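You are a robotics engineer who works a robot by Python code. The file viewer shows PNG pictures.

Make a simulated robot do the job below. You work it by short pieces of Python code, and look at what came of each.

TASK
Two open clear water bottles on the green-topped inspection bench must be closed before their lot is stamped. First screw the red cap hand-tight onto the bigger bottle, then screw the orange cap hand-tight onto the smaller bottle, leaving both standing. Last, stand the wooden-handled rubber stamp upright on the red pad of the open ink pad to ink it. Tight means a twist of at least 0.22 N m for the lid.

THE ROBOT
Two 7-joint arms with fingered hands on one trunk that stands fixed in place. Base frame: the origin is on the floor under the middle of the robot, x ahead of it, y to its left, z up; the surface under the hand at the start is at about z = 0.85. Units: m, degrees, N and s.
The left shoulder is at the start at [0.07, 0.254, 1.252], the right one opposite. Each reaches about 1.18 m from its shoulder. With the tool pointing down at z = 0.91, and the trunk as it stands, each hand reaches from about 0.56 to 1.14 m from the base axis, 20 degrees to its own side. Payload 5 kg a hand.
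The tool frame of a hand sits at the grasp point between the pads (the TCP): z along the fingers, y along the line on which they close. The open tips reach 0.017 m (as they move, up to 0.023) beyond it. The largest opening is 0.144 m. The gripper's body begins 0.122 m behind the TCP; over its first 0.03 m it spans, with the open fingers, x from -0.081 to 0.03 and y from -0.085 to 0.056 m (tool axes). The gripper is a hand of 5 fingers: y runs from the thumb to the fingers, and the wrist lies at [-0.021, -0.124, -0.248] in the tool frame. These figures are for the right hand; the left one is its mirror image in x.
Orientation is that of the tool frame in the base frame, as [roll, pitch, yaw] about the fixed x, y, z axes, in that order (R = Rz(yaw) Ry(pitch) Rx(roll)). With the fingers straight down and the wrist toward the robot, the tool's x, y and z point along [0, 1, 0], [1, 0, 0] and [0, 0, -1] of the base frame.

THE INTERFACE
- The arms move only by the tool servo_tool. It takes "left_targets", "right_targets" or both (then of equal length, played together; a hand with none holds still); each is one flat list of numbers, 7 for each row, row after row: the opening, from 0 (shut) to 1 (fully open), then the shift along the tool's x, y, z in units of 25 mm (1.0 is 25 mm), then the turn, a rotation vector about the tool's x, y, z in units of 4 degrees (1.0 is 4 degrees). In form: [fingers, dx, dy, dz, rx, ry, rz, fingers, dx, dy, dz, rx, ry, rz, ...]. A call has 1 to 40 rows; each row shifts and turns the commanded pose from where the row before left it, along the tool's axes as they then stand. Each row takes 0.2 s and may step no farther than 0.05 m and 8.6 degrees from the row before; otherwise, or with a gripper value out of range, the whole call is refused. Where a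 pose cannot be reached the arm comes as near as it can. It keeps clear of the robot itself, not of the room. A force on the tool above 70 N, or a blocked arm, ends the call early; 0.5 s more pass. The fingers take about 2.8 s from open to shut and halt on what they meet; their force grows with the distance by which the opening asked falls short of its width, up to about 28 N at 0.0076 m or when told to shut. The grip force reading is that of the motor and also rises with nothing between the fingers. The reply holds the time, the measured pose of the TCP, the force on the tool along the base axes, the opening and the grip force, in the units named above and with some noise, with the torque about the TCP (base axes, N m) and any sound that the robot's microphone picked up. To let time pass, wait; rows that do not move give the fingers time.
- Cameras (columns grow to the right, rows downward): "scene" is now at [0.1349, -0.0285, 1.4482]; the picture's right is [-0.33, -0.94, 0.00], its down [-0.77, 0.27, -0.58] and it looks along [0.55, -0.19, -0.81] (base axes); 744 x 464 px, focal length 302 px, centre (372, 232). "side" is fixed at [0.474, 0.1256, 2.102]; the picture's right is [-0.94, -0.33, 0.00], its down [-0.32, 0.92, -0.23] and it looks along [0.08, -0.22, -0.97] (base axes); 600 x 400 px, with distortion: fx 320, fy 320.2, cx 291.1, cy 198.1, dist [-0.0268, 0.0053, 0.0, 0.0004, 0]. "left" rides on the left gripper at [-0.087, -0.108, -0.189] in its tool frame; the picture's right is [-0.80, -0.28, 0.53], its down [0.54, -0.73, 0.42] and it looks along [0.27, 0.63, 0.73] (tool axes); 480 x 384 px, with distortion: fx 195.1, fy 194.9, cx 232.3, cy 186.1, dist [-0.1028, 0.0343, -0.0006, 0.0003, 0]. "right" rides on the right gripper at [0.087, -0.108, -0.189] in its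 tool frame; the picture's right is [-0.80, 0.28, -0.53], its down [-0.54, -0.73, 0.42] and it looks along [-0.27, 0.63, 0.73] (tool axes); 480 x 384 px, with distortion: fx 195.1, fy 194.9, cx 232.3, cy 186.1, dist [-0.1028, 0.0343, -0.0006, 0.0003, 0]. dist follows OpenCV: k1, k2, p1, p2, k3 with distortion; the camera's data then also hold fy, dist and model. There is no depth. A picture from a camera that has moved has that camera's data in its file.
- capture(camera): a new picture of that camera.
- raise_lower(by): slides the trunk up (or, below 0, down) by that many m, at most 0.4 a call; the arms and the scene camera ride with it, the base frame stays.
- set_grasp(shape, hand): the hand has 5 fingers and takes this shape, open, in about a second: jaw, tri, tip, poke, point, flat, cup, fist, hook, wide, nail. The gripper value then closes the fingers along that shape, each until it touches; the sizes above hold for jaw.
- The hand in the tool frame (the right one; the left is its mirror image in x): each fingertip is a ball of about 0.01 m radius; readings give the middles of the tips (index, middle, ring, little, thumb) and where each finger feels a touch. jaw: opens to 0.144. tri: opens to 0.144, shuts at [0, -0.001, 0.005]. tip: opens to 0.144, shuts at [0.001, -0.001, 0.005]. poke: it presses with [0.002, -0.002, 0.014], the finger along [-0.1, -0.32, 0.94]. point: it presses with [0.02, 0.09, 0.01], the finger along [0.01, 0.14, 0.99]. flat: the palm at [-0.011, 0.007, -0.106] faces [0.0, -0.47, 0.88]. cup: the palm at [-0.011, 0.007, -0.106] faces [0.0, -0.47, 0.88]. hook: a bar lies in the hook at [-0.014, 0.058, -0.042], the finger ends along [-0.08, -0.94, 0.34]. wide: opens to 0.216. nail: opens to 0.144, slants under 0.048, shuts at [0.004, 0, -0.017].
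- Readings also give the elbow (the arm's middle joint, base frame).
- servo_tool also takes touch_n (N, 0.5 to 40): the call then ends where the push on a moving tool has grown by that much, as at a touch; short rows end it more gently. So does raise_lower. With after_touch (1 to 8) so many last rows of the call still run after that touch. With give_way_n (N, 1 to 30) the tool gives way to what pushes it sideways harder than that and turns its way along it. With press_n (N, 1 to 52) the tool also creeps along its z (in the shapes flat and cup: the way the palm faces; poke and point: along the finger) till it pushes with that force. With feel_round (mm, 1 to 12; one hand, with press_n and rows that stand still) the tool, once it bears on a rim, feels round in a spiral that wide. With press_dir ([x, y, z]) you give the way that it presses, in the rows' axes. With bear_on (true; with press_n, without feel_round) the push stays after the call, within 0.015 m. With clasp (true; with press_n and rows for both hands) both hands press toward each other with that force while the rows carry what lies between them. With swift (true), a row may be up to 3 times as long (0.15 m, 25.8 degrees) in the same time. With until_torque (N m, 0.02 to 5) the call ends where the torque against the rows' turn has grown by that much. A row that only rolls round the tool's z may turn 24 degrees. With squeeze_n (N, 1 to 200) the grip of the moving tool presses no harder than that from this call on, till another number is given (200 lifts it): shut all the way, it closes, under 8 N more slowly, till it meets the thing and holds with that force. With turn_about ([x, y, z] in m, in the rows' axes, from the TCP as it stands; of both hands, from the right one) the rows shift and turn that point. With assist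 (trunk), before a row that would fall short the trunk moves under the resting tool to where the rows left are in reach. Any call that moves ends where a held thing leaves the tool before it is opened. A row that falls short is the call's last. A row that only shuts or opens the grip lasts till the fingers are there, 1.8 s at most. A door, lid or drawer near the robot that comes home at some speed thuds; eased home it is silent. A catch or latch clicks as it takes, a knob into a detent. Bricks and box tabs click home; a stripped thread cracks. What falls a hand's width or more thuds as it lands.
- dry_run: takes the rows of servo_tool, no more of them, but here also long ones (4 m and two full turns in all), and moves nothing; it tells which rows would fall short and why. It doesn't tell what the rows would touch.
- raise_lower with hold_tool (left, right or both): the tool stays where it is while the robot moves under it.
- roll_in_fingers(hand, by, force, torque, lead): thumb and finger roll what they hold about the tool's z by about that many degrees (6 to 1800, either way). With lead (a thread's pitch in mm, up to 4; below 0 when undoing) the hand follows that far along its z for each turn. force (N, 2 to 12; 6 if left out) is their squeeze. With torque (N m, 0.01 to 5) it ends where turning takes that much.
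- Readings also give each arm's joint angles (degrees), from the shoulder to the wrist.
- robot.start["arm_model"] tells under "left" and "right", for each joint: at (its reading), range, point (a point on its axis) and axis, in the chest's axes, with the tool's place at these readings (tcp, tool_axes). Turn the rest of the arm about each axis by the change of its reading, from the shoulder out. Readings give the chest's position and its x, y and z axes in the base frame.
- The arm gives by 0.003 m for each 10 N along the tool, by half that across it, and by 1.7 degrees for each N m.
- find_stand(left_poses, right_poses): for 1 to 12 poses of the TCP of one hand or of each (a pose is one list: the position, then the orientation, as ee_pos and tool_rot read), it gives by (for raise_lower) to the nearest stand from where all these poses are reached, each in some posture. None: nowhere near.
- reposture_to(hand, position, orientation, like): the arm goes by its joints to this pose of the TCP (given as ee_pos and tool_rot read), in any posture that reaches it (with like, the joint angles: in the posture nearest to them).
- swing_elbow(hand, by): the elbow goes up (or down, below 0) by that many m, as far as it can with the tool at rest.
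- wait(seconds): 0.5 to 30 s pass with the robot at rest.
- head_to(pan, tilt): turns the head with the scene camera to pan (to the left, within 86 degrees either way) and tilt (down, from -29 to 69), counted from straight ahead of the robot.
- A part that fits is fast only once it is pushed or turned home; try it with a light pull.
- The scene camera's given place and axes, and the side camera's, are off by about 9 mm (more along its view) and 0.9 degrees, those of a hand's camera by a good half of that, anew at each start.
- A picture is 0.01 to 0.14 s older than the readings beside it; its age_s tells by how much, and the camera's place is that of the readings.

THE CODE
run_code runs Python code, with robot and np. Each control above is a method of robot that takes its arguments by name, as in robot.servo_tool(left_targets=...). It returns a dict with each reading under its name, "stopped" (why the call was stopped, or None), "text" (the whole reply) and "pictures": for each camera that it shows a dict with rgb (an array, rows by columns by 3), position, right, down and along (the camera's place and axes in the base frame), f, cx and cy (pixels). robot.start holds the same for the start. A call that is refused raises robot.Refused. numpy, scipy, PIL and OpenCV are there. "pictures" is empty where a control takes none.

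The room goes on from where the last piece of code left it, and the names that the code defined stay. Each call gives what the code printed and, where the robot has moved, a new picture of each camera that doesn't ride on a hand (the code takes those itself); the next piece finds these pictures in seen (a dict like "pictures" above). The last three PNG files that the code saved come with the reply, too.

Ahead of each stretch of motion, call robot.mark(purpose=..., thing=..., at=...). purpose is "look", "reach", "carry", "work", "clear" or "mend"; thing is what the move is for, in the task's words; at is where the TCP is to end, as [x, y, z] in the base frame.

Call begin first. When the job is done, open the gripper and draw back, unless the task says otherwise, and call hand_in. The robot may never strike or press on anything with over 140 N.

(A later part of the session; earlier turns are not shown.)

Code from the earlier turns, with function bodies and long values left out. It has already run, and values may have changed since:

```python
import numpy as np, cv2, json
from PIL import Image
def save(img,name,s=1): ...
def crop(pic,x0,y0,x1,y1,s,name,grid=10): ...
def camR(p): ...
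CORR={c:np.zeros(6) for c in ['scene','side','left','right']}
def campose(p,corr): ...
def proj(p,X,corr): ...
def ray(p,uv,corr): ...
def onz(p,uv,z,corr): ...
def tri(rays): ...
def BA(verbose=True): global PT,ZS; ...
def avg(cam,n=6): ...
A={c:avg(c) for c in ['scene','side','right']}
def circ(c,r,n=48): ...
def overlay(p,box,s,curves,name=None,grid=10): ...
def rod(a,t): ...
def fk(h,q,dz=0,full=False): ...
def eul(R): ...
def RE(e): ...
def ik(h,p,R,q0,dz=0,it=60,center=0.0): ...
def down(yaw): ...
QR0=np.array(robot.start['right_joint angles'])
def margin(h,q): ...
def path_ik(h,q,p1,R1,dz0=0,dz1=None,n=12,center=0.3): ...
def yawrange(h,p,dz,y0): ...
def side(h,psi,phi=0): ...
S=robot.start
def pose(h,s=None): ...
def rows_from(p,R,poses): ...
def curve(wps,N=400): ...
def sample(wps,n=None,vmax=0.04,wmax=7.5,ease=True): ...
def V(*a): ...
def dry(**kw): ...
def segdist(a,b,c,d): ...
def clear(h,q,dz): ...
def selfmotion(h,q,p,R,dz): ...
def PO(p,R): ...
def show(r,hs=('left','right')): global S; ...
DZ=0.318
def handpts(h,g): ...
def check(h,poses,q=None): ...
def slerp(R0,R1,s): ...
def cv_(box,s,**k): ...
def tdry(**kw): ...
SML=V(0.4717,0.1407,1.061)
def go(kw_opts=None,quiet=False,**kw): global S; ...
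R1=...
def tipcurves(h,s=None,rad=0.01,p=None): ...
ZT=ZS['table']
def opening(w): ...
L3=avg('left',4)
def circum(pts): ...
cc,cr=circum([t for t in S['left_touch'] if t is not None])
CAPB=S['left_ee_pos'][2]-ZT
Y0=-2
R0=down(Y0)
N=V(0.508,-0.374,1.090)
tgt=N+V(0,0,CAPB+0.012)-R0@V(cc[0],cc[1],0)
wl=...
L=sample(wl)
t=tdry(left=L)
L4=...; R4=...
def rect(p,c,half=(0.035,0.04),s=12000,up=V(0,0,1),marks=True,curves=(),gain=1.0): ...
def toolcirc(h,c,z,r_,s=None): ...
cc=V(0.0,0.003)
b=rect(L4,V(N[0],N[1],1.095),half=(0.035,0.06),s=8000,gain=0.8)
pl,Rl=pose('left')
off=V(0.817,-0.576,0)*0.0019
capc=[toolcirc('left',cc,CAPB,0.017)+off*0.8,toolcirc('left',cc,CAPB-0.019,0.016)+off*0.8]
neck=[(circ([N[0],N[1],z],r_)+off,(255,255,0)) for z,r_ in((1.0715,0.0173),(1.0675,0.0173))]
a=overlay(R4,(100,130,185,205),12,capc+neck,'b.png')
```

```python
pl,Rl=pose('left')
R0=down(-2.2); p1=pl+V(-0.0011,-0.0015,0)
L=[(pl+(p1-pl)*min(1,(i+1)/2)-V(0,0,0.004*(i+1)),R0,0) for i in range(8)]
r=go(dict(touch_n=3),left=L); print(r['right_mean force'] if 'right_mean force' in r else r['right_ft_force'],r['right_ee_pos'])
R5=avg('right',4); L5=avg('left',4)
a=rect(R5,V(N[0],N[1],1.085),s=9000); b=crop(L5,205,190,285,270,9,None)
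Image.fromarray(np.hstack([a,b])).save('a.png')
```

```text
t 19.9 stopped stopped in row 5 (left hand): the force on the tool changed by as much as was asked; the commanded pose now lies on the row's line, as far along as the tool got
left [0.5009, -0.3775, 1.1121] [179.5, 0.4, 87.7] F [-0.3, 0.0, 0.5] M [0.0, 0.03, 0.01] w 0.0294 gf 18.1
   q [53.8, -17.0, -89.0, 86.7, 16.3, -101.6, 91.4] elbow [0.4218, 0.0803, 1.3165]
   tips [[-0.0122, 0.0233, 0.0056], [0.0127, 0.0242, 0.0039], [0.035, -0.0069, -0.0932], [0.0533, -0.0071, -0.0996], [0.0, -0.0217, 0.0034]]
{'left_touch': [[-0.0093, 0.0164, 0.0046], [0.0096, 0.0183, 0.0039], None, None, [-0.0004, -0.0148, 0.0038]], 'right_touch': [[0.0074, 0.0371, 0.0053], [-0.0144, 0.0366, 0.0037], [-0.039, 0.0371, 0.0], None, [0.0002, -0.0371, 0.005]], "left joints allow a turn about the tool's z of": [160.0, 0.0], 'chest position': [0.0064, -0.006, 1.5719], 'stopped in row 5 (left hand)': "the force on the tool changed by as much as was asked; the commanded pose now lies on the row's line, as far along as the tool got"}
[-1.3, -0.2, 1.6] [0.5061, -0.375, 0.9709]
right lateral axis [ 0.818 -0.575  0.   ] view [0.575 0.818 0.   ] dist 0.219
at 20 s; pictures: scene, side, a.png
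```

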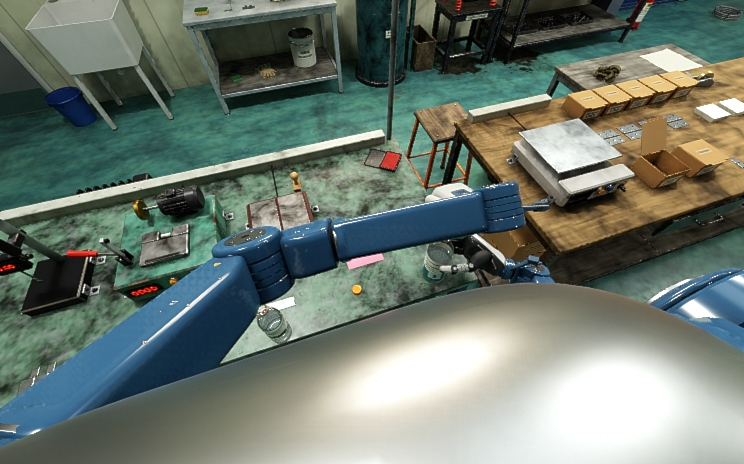

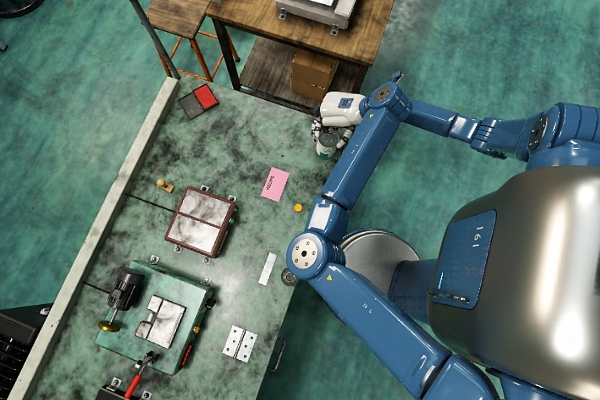

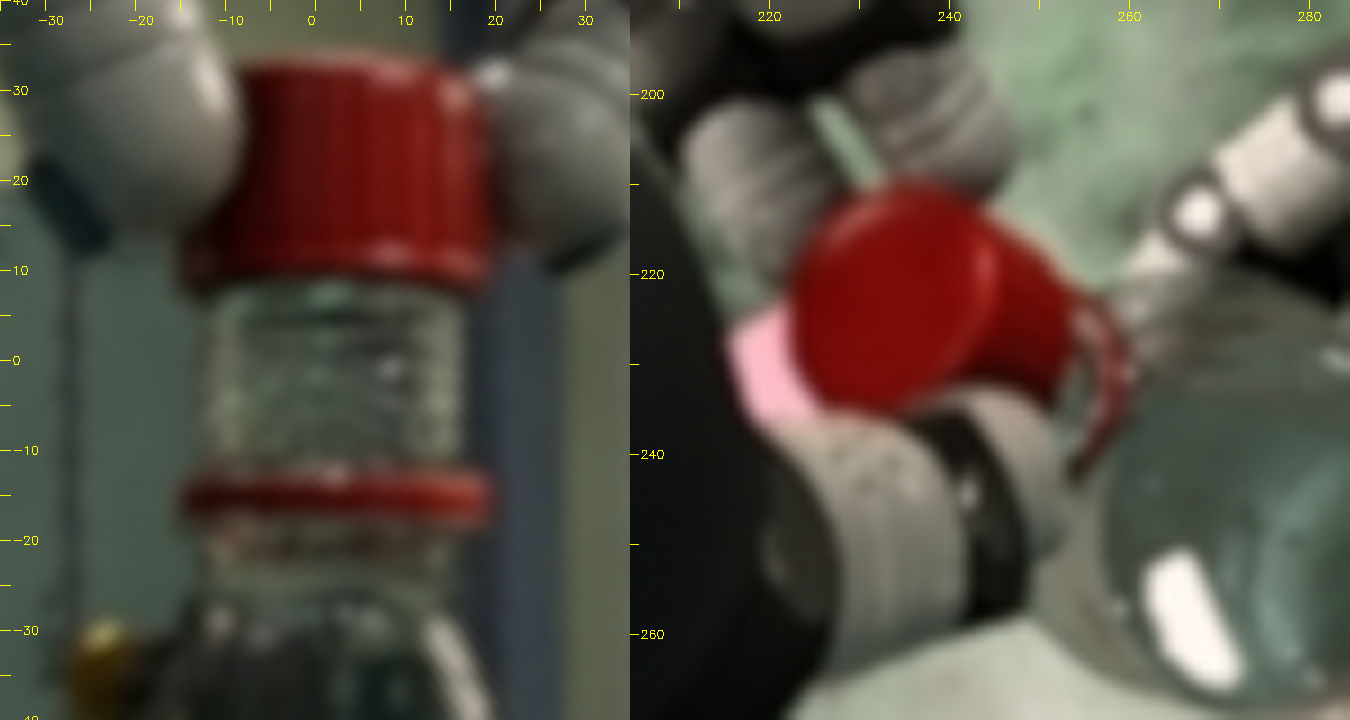

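```python
def toolfromcam(p,h):
    # tool pose from the hand camera's stated pose
    Rc=camR(p); Rt=Rc@CT[h][1].T; return np.array(p['position'])-Rt@CT[h][0],Rt
CT={}
for h in ('left','right'):
    p0,R0_=pose(h,robot.start); c=robot.start['pictures'][h]; CT[h]=(R0_.T@(c['position']-p0),R0_.T@camR(c))
for nm,p in (('L4',L4),('L5',L5),('now',avg('left',6))):
    a,b=toolfromcam(p,'left'); print(nm,a.round(4),eul(b).round(2))
print(robot.capture(camera='left').keys())
def tc(p,h,c,z,r_):
    pp,R=toolfromcam(p,h); return pp+circ([c[0],c[1],z],r_)@R.T
capc=[tc(L5,'left',cc,CAPB,0.017)+off*0.8,tc(L5,'left',cc,CAPB-0.019,0.016)+off*0.8]
a=overlay(L5,(212,200,278,255),16,capc+neck,'a.png')
a=overlay(R5,(100,130,185,205),12,capc+neck,'b.png')
```

```text
L4 [ 0.503  -0.375   1.1212] [-179.68   -0.46   87.79]
L5 [ 0.5016 -0.3779  1.1136] [179.48   0.42  87.7 ]
now [ 0.5016 -0.3779  1.1136] [179.48   0.42  87.7 ]
dict_keys(['stopped', 'text', 'taken', 'pictures'])
at 20 s; pictures: a.png, b.png
```

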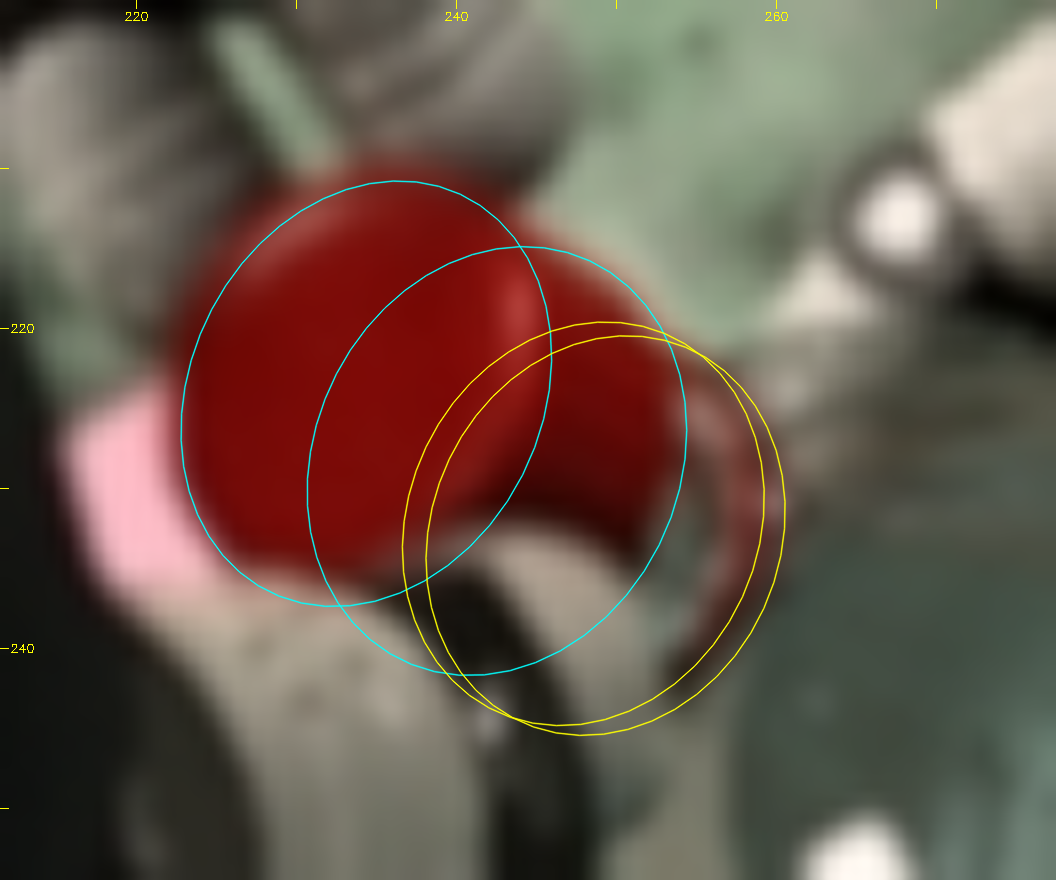

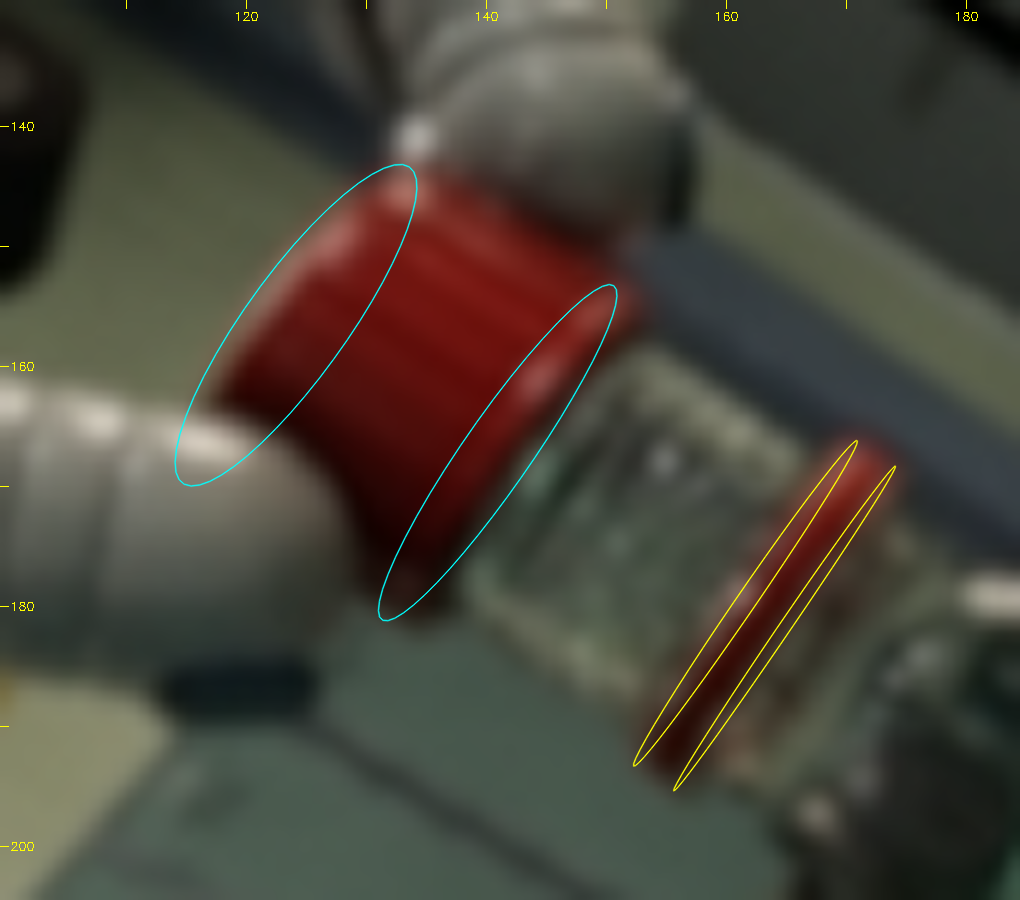

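```python
pl,Rl=pose('left')
R0=slerp(Rl,down(-2.3),0.5); d=V(0.0010,0.0014,0)
L=[(pl+d,R0,0),(pl+d,R0,0)]+[(pl+d-V(0,0,0.003*(i+1)),R0,0) for i in range(8)]
r=go(dict(touch_n=4),left=L); print(r['right_ft_force'],r['right_ee_pos'])
def look(hold='right',cap='left',z=1.085,name='a.png'):
    global PH,PC
    PH=avg(hold,4); PC=avg(cap,4)
    a,b=toolfromcam(PC,cap); print('tool by cam',a.round(4),eul(b).round(2))
    a=rect(PH,V(N[0],N[1],z),s=9000); u=205 if cap=='left' else 185; b=crop(PC,u,190,u+80,270,9,None)
    Image.fromarray(np.hstack([a,b])).save(name)
look()
```

```text
t 21.3 stopped stopped in row 4 (left hand): the force on the tool changed by as much as was asked; the commanded pose now lies on the row's line, as far along as the tool got
left [0.5032, -0.3756, 1.1117] [179.5, 0.4, 87.7] F [0.1, -0.5, 0.7] M [0.02, -0.01, 0.0] w 0.0294 gf 18.2
   q [53.8, -16.8, -88.8, 86.9, 16.1, -101.6, 91.2] elbow [0.4254, 0.0852, 1.3136]
   tips [[-0.0122, 0.0233, 0.0056], [0.0127, 0.0242, 0.0039], [0.035, -0.0069, -0.0932], [0.0533, -0.0071, -0.0996], [0.0, -0.0217, 0.0034]]
{'left_touch': [[-0.008, 0.0171, 0.005], [0.0097, 0.0185, 0.004], None, None, [0.0004, -0.0142, 0.0037]], 'right_touch': [[0.0079, 0.0369, 0.0048], [-0.0153, 0.0371, 0.0039], [-0.0389, 0.036, -0.0001], None, [0.0, -0.0368, 0.0049]], "left joints allow a turn about the tool's z of": [160.0, 0.0], 'chest position': [0.0063, -0.0058, 1.5719], 'stopped in row 4 (left hand)': "the force on the tool changed by as much as was asked; the commanded pose now lies on the row's line, as far along as the tool got"}
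[-0.5, -0.5, 1.5] [0.506, -0.3749, 0.9709]
tool by cam [ 0.5017 -0.3756  1.1116] [179.44   0.39  87.77]
right lateral axis [ 0.817 -0.577  0.   ] view [0.577 0.817 0.   ] dist 0.219
at 21 s; pictures: scene, side, a.png
```

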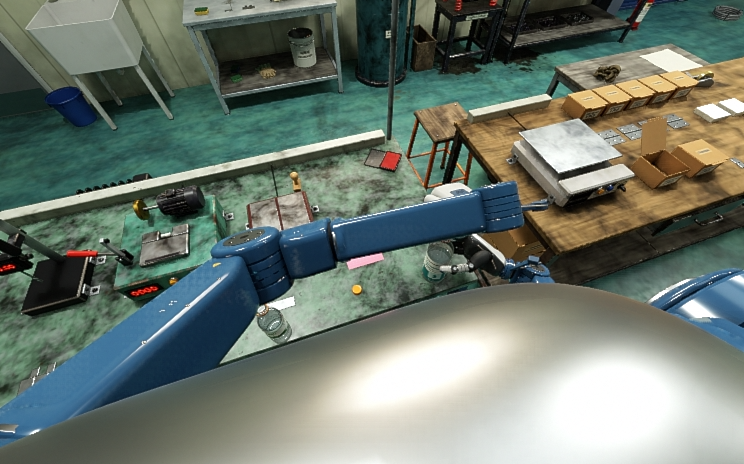

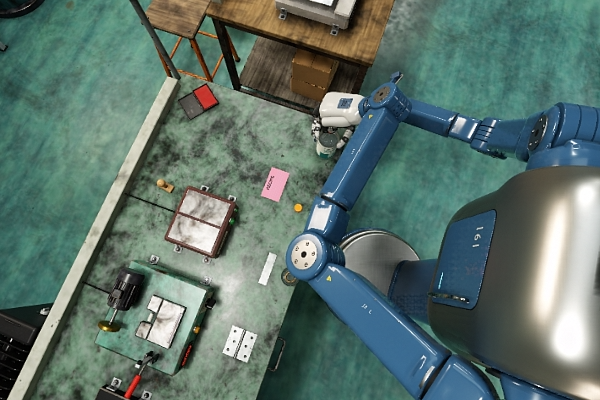

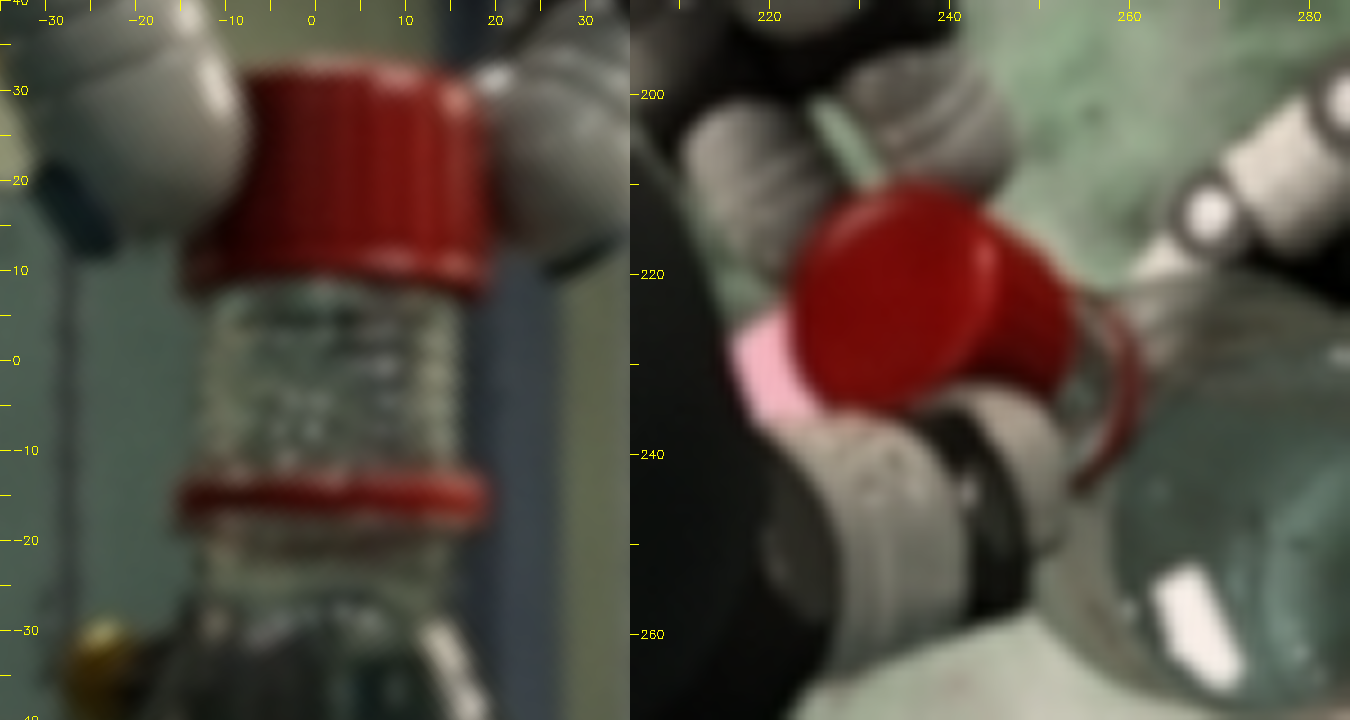

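```python
from scipy.ndimage import map_coordinates
PH=avg('right',8); PC=avg('left',8)
def redness(p):
    x=p['rgb'].astype(float)+8; return np.log(x[...,0])-np.log(x[...,1])
for nm,p,box in (('a.png',PC,(212,200,278,255)),('b.png',PH,(105,135,185,205))):
    m=np.clip((redness(p)+0.2)/1.4,0,1); q=dict(p); q['rgb']=np.repeat((m*255).astype(np.uint8)[...,None],3,2)
    C0=V(0.5088,-0.3765,0)
    cu=[circ(C0+V(0,0,z),r_) for z,r_ in((1.0925,0.0173),(1.1115,0.016))]+[(circ(C0+V(0,0,z),r_),(255,255,0)) for z,r_ in((1.0715,0.0173),(1.0678,0.0173))]
    overlay(q,box,14,cu,nm)
```

```text
at 21 s; pictures: a.png, b.png
```

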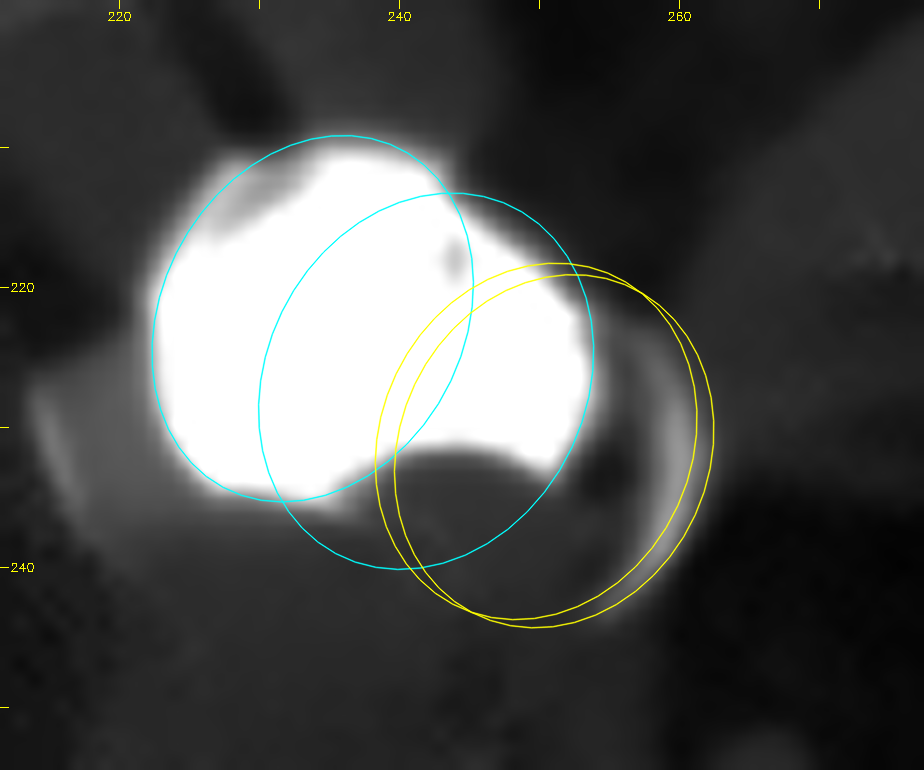

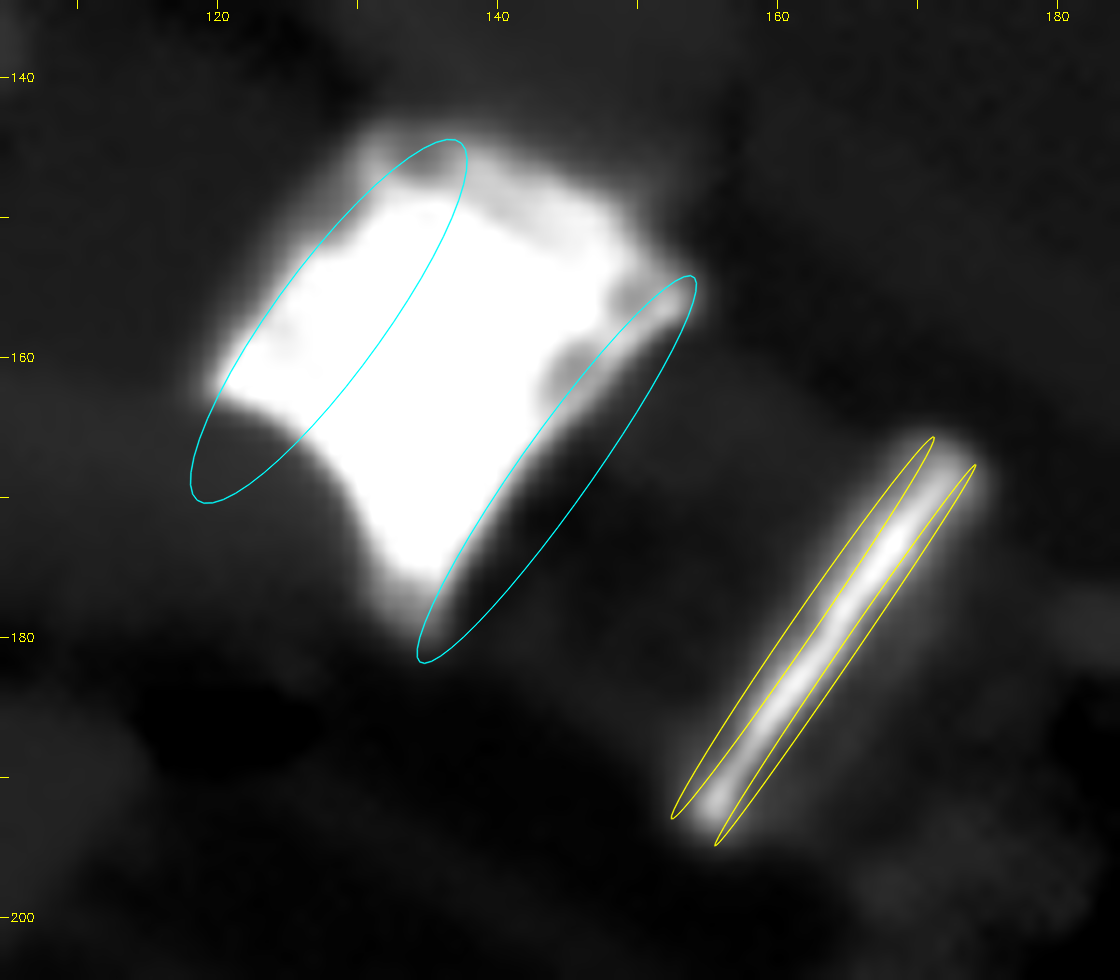

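```python
robot.mark(purpose='carry',thing='red cap',at=[0.504,-0.375,1.098])
r=robot.servo_tool(left_targets=[0,0,0,0,0,0,0]*5,press_n=6,feel_round=3); show(r,('left',)); print(r['right_ft_force'],r['right_ee_pos'])
look()
```

```text
t 25.7 stopped stopped in row 5 (left hand): it sank and bears again, or is held from two sides; the commanded pose is now the measured one
left [0.5051, -0.375, 1.0949] [179.2, -0.4, 87.6] F [-0.8, 0.9, 2.9] M [-0.01, -0.01, -0.03] w 0.029 gf 18.3
   q [52.7, -16.9, -89.6, 85.6, 14.9, -100.7, 90.9] elbow [0.4186, 0.0833, 1.3078]
   tips [[-0.0122, 0.0233, 0.0056], [0.0111, 0.0247, 0.0054], [0.035, -0.0069, -0.0932], [0.0533, -0.0071, -0.0996], [0.0, -0.0217, 0.0034]]
{'left_mean force': [0.24, 0.22, 2.18], 'left_touch': [[-0.0091, 0.0171, 0.0054], [0.0089, 0.0182, 0.0051], None, None, [-0.0002, -0.0141, 0.0035]], 'right_mean force': [-0.72, -0.26, 1.47], 'right_touch': [[0.0085, 0.0374, 0.006], [-0.0158, 0.0365, 0.0036], [-0.0391, 0.0372, -0.0004], None, [0.0, -0.0374, 0.0049]], "left joints allow a turn about the tool's z of": [160.0, 0.0], 'the left tool went since the first touch': [0.0013, 0.0014, -0.0151], 'chest position': [0.0042, -0.0038, 1.5727], 'stopped in row 5 (left hand)': 'it sank and bears again, or is held from two sides; the commanded pose is now the measured one'}
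[-0.2, 0.1, 1.8] [0.5063, -0.3753, 0.9708]
tool by cam [ 0.504  -0.3739  1.0967] [179.19  -0.29  87.69]
right lateral axis [ 0.821 -0.57   0.   ] view [0.57  0.821 0.   ] dist 0.219
at 26 s; pictures: scene, side, a.png
```

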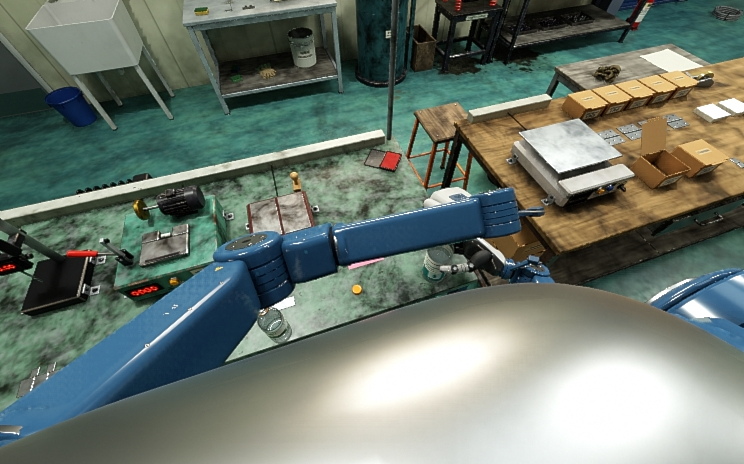

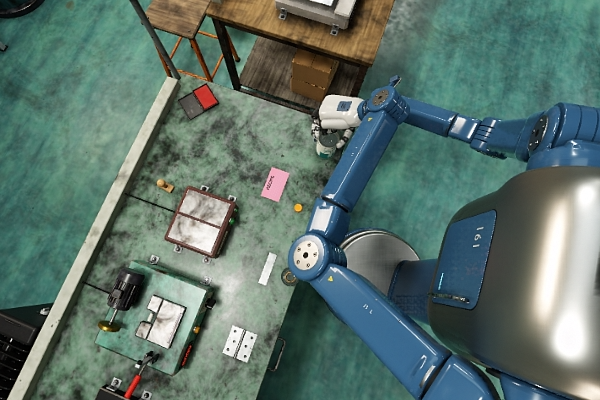

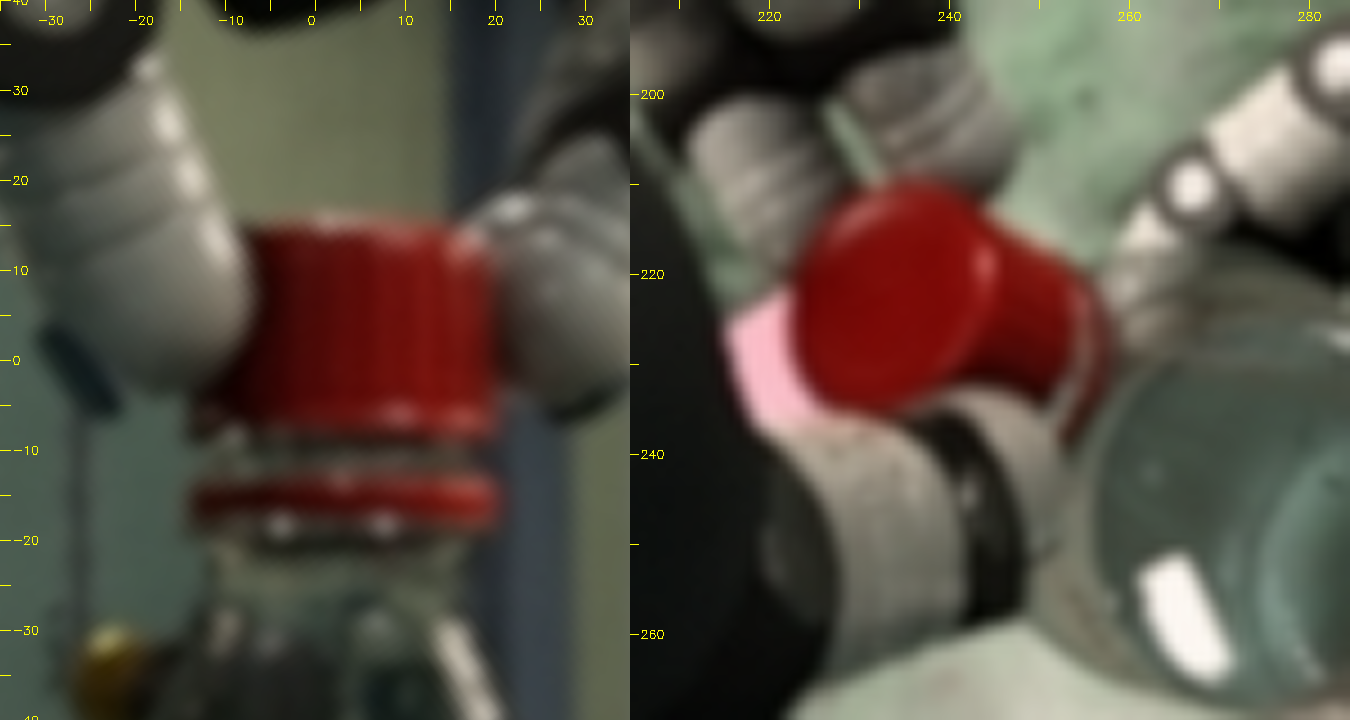

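```python
robot.mark(purpose='work',thing='red cap',at=[0.507,-0.375,1.093])
def turnrows(total,step,g):
    n=int(np.ceil(abs(total)/step)); return [g,0,0,0,0,0,total/n/4]*n
print(robot.dry_run(left_targets=turnrows(160,13,0))['text'].split('\n')[0])
r=robot.servo_tool(left_targets=turnrows(156,13,0),press_n=4,until_torque=0.3,turn_about=[0.0002,0.003,0.0]); show(r)
look()
```

```text
every row is in reach
t 28.6 stopped None
left [0.5086, -0.3745, 1.094] [-179.6, -0.3, -68.2] F [-2.2, 1.3, 4.0] M [0.01, 0.13, 0.01] w 0.029 gf 18.2
   q [66.4, -20.9, -87.3, 50.0, 102.7, -83.0, -91.1] elbow [0.4604, 0.0543, 1.4036]
   tips [[-0.0122, 0.0233, 0.0056], [0.0119, 0.0244, 0.0037], [0.035, -0.0069, -0.0932], [0.0533, -0.0071, -0.0996], [-0.0007, -0.022, 0.0042]]
right [0.5063, -0.3747, 0.9717] [49.5, -89.4, -144.6] F [2.7, -2.0, 1.1] M [0.07, -0.09, -0.03] w 0.0658 gf 18.4
   q [-13.9, 27.1, 9.5, 71.6, 133.1, -68.8, -28.0] elbow [0.0053, -0.4728, 1.1647]
   tips [[0.0093, 0.0443, 0.0059], [-0.0154, 0.044, 0.005], [-0.0385, 0.0439, 0.0002], [-0.0602, 0.0418, -0.017], [-0.0004, -0.0444, 0.004]]
{'left_touch': [[-0.008, 0.0172, 0.0047], [0.0084, 0.0174, 0.0039], None, None, [-0.0002, -0.0154, 0.0034]], 'right_touch': [[0.0096, 0.0364, 0.005], [-0.0143, 0.0376, 0.0048], [-0.0389, 0.0362, 0.0001], None, [-0.0002, -0.0366, 0.0047]], "left joints allow a turn about the tool's z of": [0.0, -160.0], 'chest position': [0.0046, -0.0061, 1.571]}
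tool by cam [ 0.5109 -0.3753  1.0948] [-179.62   -0.46  -68.17]
right lateral axis [ 0.822 -0.57   0.   ] view [0.57  0.822 0.   ] dist 0.221
at 29 s; pictures: scene, side, a.png
```

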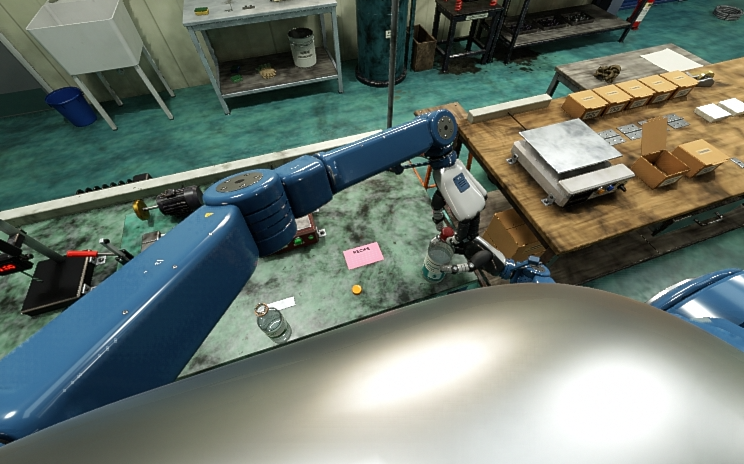

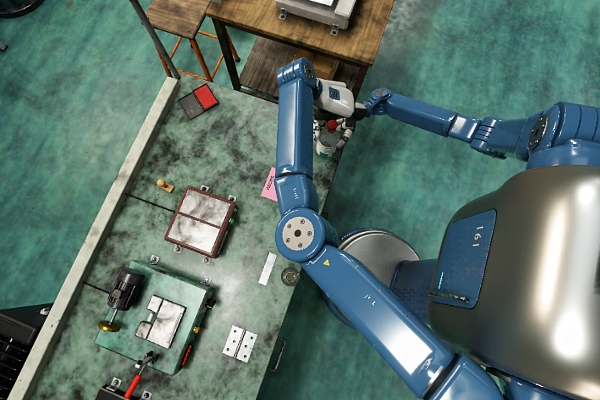

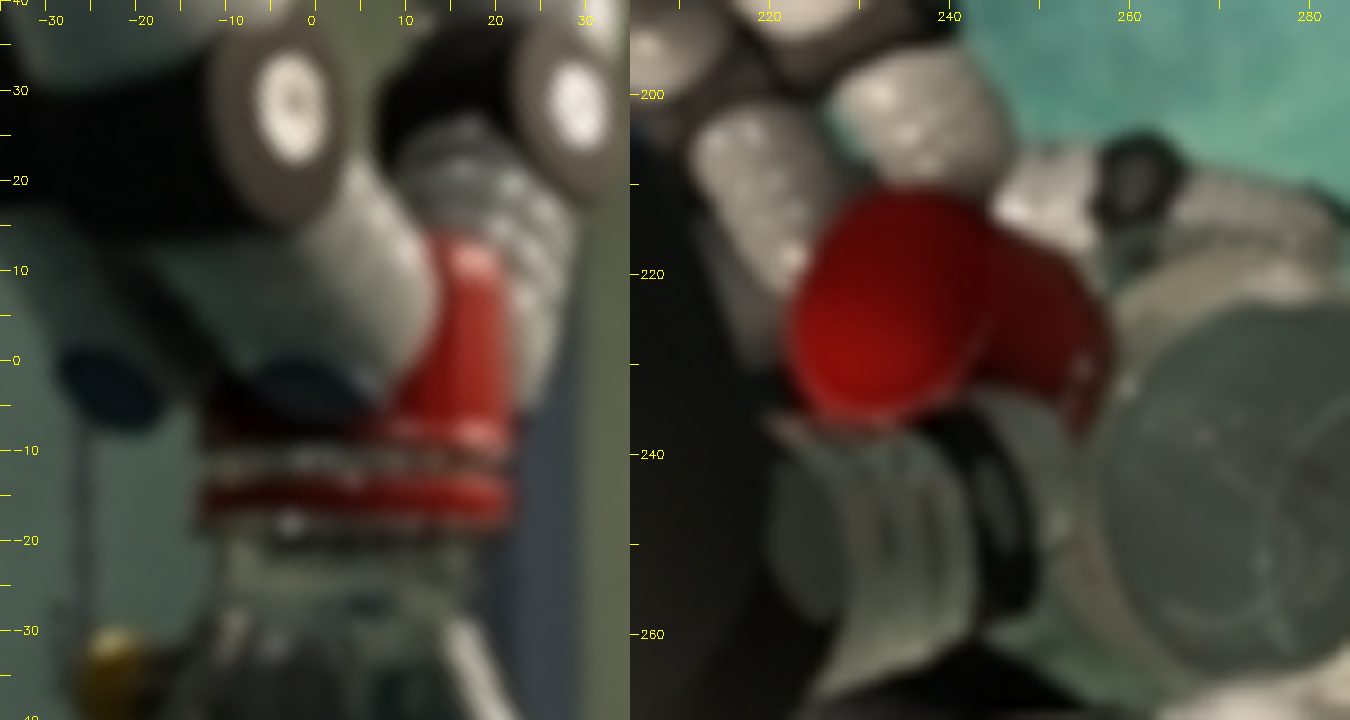

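```python
def regrip(h,back,gopen,ta,up=0.001,sq=18):
    n=int(np.ceil(back/22.5)); rows=[gopen,0,0,0,0,0,0]
    for i in range(n): rows+=[gopen,0,0,-up/0.025/n,0,0,-back/n/4]
    rows+=[0,0,0,0,0,0,0]
    return robot.servo_tool(**{h+'_targets':rows},turn_about=ta,squeeze_n=sq)
TA=[0.0002,0.0027,0.0]
r=regrip('left',156,0.35,TA); show(r,('left',))
ok=r['stopped'] is None and sum(t is not None for t in r.get('left_touch',[]))>=3
if ok:
    r=robot.servo_tool(left_targets=turnrows(156,12,0),press_n=4,until_torque=0.3,turn_about=TA); show(r)
look()
```

```text
t 34.0 stopped None
left [0.5046, -0.3755, 1.0943] [179.1, 0.0, 87.9] F [0.1, -0.6, -0.2] M [0.01, -0.04, -0.05] w 0.0287 gf 12.9
   q [50.2, -17.0, -87.7, 85.3, 11.8, -101.1, 88.7] elbow [0.4078, 0.0839, 1.2938]
   tips [[-0.0124, 0.0208, 0.0053], [0.0128, 0.0254, 0.0048], [0.0349, -0.0102, -0.0819], [0.0507, -0.0109, -0.0912], [0.0007, -0.0231, 0.0037]]
{'left_touch': [[-0.007, 0.0159, 0.0052], [0.0085, 0.0176, 0.004], None, None, [-0.0005, -0.015, 0.004]], 'right_touch': [[0.0082, 0.0369, 0.0048], [-0.0156, 0.0361, 0.004], [-0.0385, 0.0356, -0.0006], None, [0.0007, -0.0368, 0.0045]], "left joints allow a turn about the tool's z of": [160.0, 0.0], 'chest position': [0.0052, -0.0058, 1.5715]}
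t 37.4 stopped stopped in row 13 (left hand): the torque grew by the amount asked; the commanded pose is now the measured one
left [0.511, -0.3735, 1.093] [-179.5, -1.0, -65.2] F [-1.4, 1.5, 2.3] M [-0.04, -0.04, 0.4] w 0.0287 gf 18.0
   q [65.2, -19.5, -85.7, 52.2, 100.2, -81.6, -87.9] elbow [0.4609, 0.0606, 1.3971]
   tips [[-0.0124, 0.0208, 0.0053], [0.0143, 0.0246, 0.0052], [0.0367, -0.0058, -0.0928], [0.0517, -0.0087, -0.1008], [-0.0061, -0.0206, 0.0033]]
right [0.5083, -0.376, 0.9695] [31.8, -89.7, -128.2] F [1.6, -0.5, 0.0] M [0.0, 0.01, -0.37] w 0.0657 gf 18.9
   q [-14.5, 26.7, 10.1, 72.4, 133.1, -67.5, -27.8] elbow [-0.0009, -0.4683, 1.1626]
   tips [[0.0077, 0.0446, 0.0059], [-0.0158, 0.0443, 0.0037], [-0.0385, 0.0439, 0.0002], [-0.0602, 0.0418, -0.017], [0.0008, -0.0436, 0.0052]]
{'left_touch': [[-0.0056, 0.0154, 0.0051], [0.011, 0.0176, 0.0048], None, None, [-0.0015, -0.0136, 0.0037]], 'right_touch': [[0.0084, 0.0365, 0.0057], [-0.0165, 0.0376, 0.0041], [-0.0393, 0.0357, 0.0], None, [0.0008, -0.0357, 0.0052]], "left joints allow a turn about the tool's z of": [0.0, -160.0], 'chest position': [0.0071, -0.0054, 1.5719], 'stopped in row 13 (left hand)': 'the torque grew by the amount asked; the commanded pose is now the measured one'}
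tool by cam [ 0.5127 -0.3743  1.0933] [-179.49   -0.86  -65.16]
right lateral axis [ 0.81  -0.586  0.   ] view [0.586 0.81  0.   ] dist 0.219
at 37 s; pictures: scene, side, a.png
```

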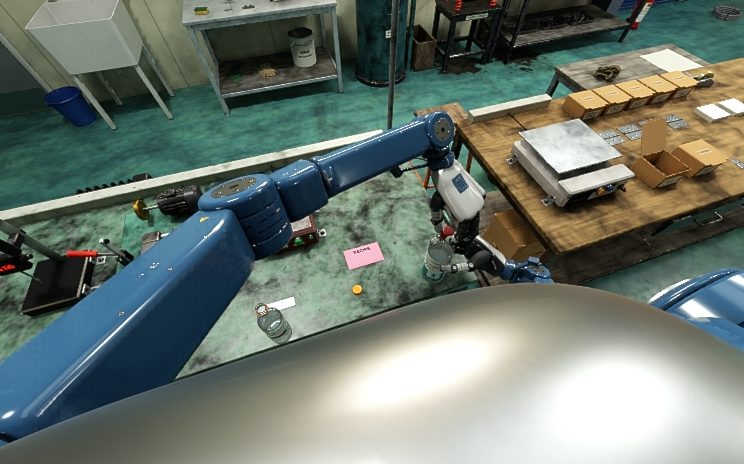

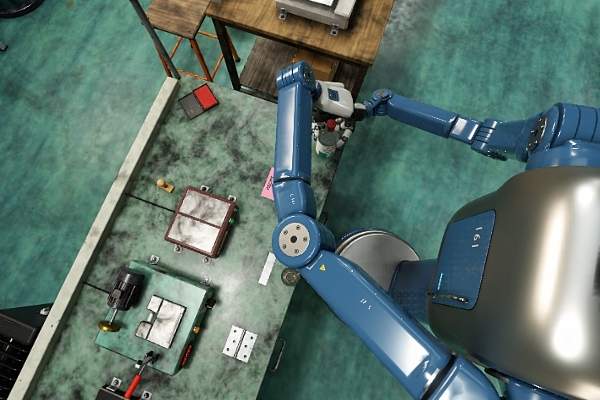

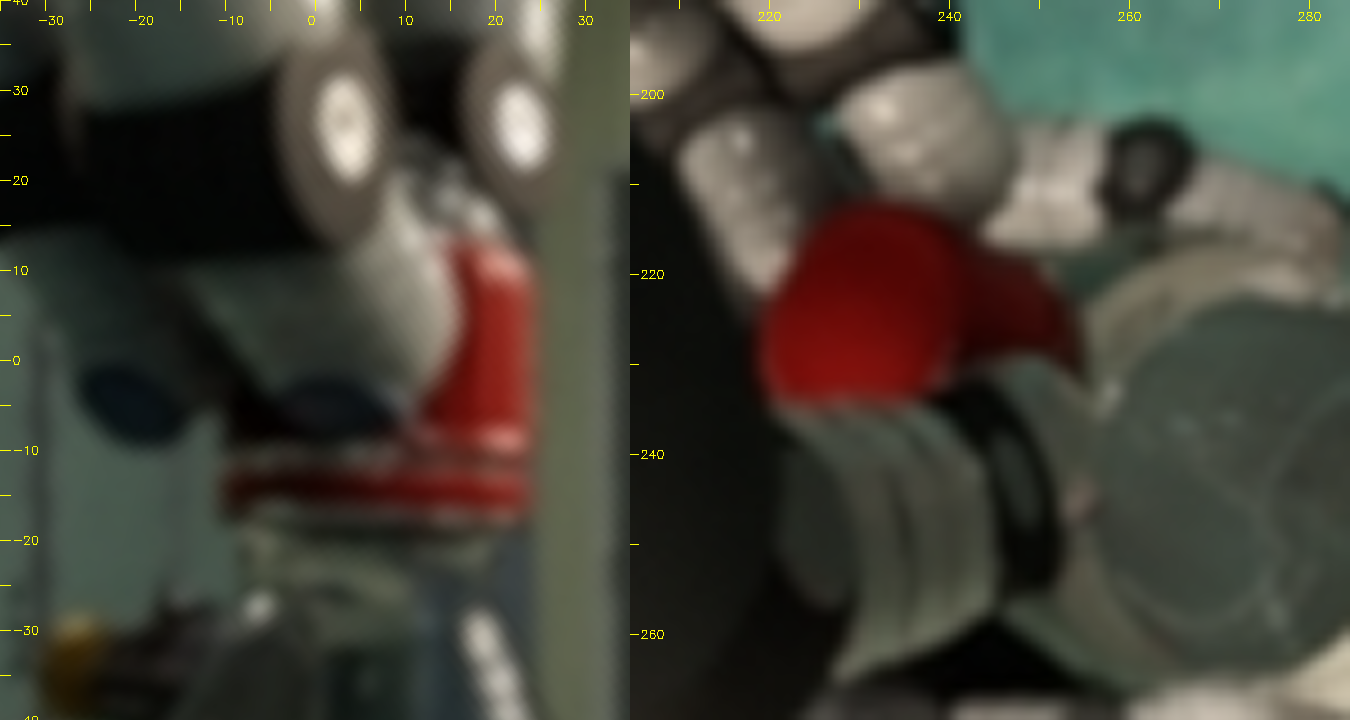

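```python
oc=PT['org']
cu=[circ([oc[0],oc[1],ZT],0.0157),circ([oc[0],oc[1],ZT+0.011],0.015)]
ims=[]
for p in (L3,L4,R1,A['scene']):
    u,v=proj(p,oc,CORR[p['cam']])[0].round().astype(int); ims.append(np.vstack([overlay(p,(u-18,v-18,u+18,v+18),10,cu,grid=0),crop(p,u-18,v-18,u+18,v+18,10,None,0)]))
Image.fromarray(np.hstack(ims)).save('a.png')
SML[:2]=PT['oring'][:2]
qr=np.array(S['right_joint angles'])
for y in (0,30,170,200,230):
    p=V(oc[0],oc[1],0.868); q,e,w=path_ik('right',QR0,p,down(30),0,DZ)
    for yy in np.linspace(30,y,12): q,e=ik('right',p,down(yy),q,DZ,it=24,center=0.3)
    sm=selfmotion('right',q,p,down(y),DZ)
    print(y,'e%.3f'%e,q.round(),clear('right',q,DZ).round(2),[(fk('right',x,DZ,True)[2][3].round(2).tolist(),round(float(clear('right',x,DZ)[0]),2)) for x in sm[::max(1,len(sm)//5)]])
```

```text
0 e0.000 [  6.  31. -51. 109.  -7. -67.  60.] [0.23 0.29] [([-0.02, -0.08, 1.14], 0.26), ([-0.0, -0.28, 1.11], 0.26), ([0.1, -0.44, 1.14], 0.24), ([0.24, -0.52, 1.22], 0.2), ([0.36, -0.52, 1.31], 0.18), ([0.47, -0.44, 1.42], 0.2)]
30 e0.000 [ 15.  40. -59. 108.  13. -49.  35.] [0.17 0.34] [([0.01, -0.1, 1.13], 0.2), ([0.02, -0.32, 1.11], 0.2), ([0.13, -0.49, 1.17], 0.18), ([0.25, -0.56, 1.26], 0.16), ([0.37, -0.55, 1.36], 0.15), ([0.48, -0.46, 1.46], 0.17)]
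170 e0.000 [  51.   25.  -88.   75.   92.  -86. -122.] [0.15 0.32] [([0.53, -0.31, 1.48], 0.27), ([0.5, -0.38, 1.42], 0.23), ([0.45, -0.42, 1.35], 0.18), ([0.39, -0.42, 1.27], 0.14), ([0.33, -0.39, 1.2], 0.13)]
200 e0.000 [  58.   20. -101.   75.   89.  -91. -141.] [0.19 0.26] [([0.53, -0.27, 1.47], 0.3), ([0.51, -0.32, 1.43], 0.27), ([0.48, -0.36, 1.38], 0.23), ([0.45, -0.38, 1.33], 0.19), ([0.41, -0.38, 1.27], 0.16), ([0.37, -0.37, 1.23], 0.15)]
230 e0.000 [  63.   16. -112.   79.   82.  -93. -158.] [0.23 0.2 ] [([0.38, -0.36, 1.23], 0.17), ([0.41, -0.37, 1.27], 0.18), ([0.45, -0.36, 1.31], 0.2), ([0.48, -0.35, 1.35], 0.23), ([0.5, -0.32, 1.39], 0.26), ([0.52, -0.29, 1.43], 0.3), ([0.53, -0.25, 1.47], 0.32)]
at 37 s; pictures: a.png
```

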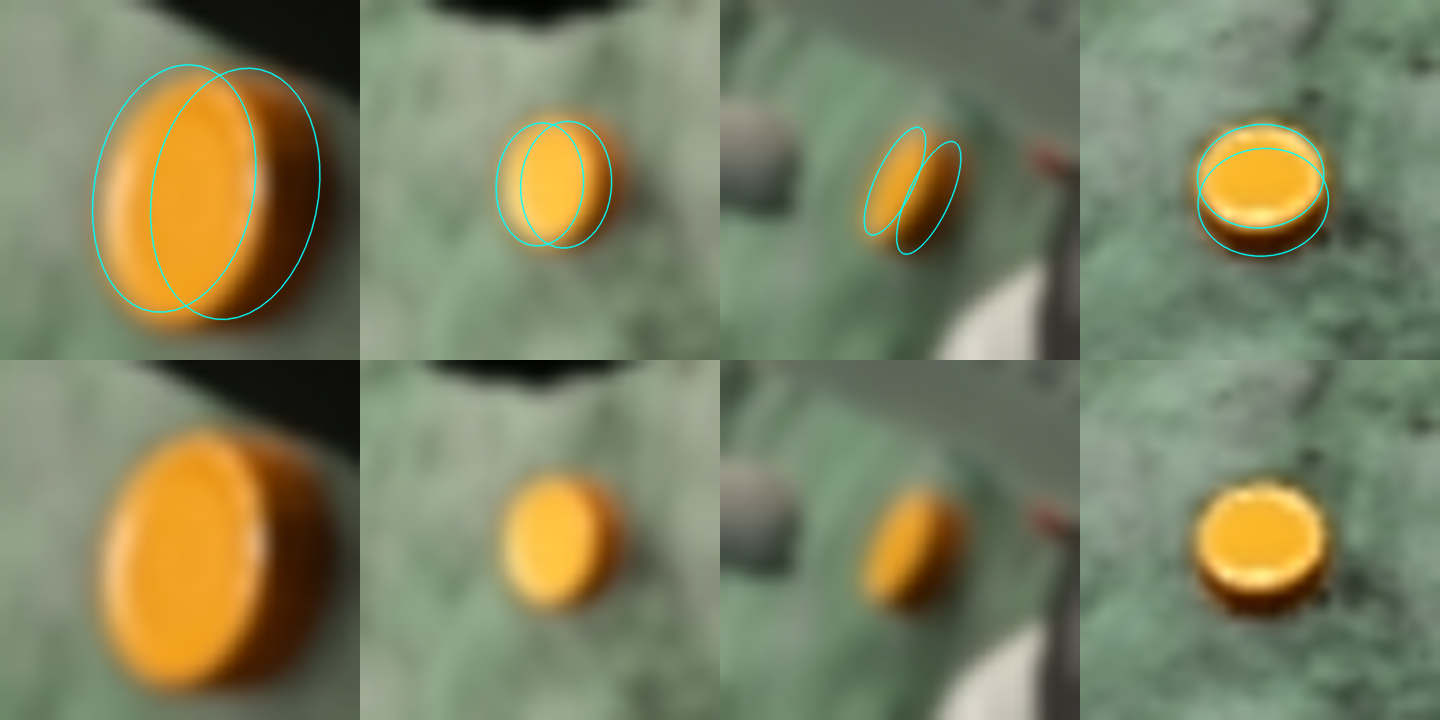

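```python
pl,Rl=pose('left'); pr,Rr=pose('right')
wl=[(pl,Rl,0.4),(pl+V(0,0.002,0.045),down(-153),0.5),(V(0.52,-0.30,1.19),down(-130),0.8),(V(0.53,-0.20,1.21),down(-105),1.0)]
Lm=sample(wl)
RS=side('right',85)
wr=[(pr,Rr,0.8),(pr-RS[:,2]*0.06+V(0,0,0.004),RS,0.9),(V(0.505,-0.505,1.02),slerp(RS,down(0),0.12),1.0)]
Rm=sample(wr,len(Lm)-2)
L=[(pl,Rl,0.4)]+Lm; Rr_=[(pr,Rr,0.40),(pr,Rr,0.62),(pr,Rr,0.72)]+Rm
check('left',L[3:]); check('right',Rr_[6:])
t=tdry(left=L,right=Rr_); print(t,len(L),len(Rr_))
if t==['every row is in reach']:
    robot.mark(purpose='clear',thing='red cap and bigger bottle',at=[0.53,-0.20,1.21])
    r=go(left=L,right=Rr_)
    PH=avg('right',3); save(PH['rgb'],'a.png',2)
```

```text
left 9 {'big': 0.051, 'small': 0.282, 'table': 0.288}
right 6 {'big': 0.047, 'small': 0.529, 'table': 0.034}
['every row is in reach'] 12 12
t 41.3 stopped None
left [0.5317, -0.2009, 1.2115] [179.8, -0.1, -16.0] F [0.3, -0.4, -0.9] M [-0.02, 0.01, 0.0] w 0.108 gf 0.1
   q [74.5, 15.5, -86.3, 102.1, 89.3, -57.8, -24.1] elbow [0.5138, 0.3446, 1.4506]
   tips [[-0.0124, 0.0631, 0.0061], [0.0116, 0.064, 0.0059], [0.0365, -0.0094, -0.079], [0.0528, -0.0118, -0.0875], [-0.0004, -0.0641, 0.0045]]
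right [0.5053, -0.5064, 1.0211] [175.6, -79.3, 90.7] F [-0.2, -0.3, 0.0] M [0.02, -0.03, -0.01] w 0.1361 gf 0.0
   q [-15.3, 38.9, 14.8, 71.2, 131.8, -71.5, -25.5] elbow [0.0073, -0.5543, 1.2147]
   tips [[0.0092, 0.0777, 0.0058], [-0.0158, 0.0792, 0.0055], [-0.0386, 0.0779, -0.0002], [-0.06, 0.0734, -0.0245], [-0.0001, -0.0798, 0.0043]]
{"left joints allow a turn about the tool's z of": [160.0, -170.0], "right joints allow a turn about the tool's z of": [160.0, -60.0], 'chest position': [0.0068, -0.0056, 1.5716]}
at 43 s; pictures: scene, side, a.png
```

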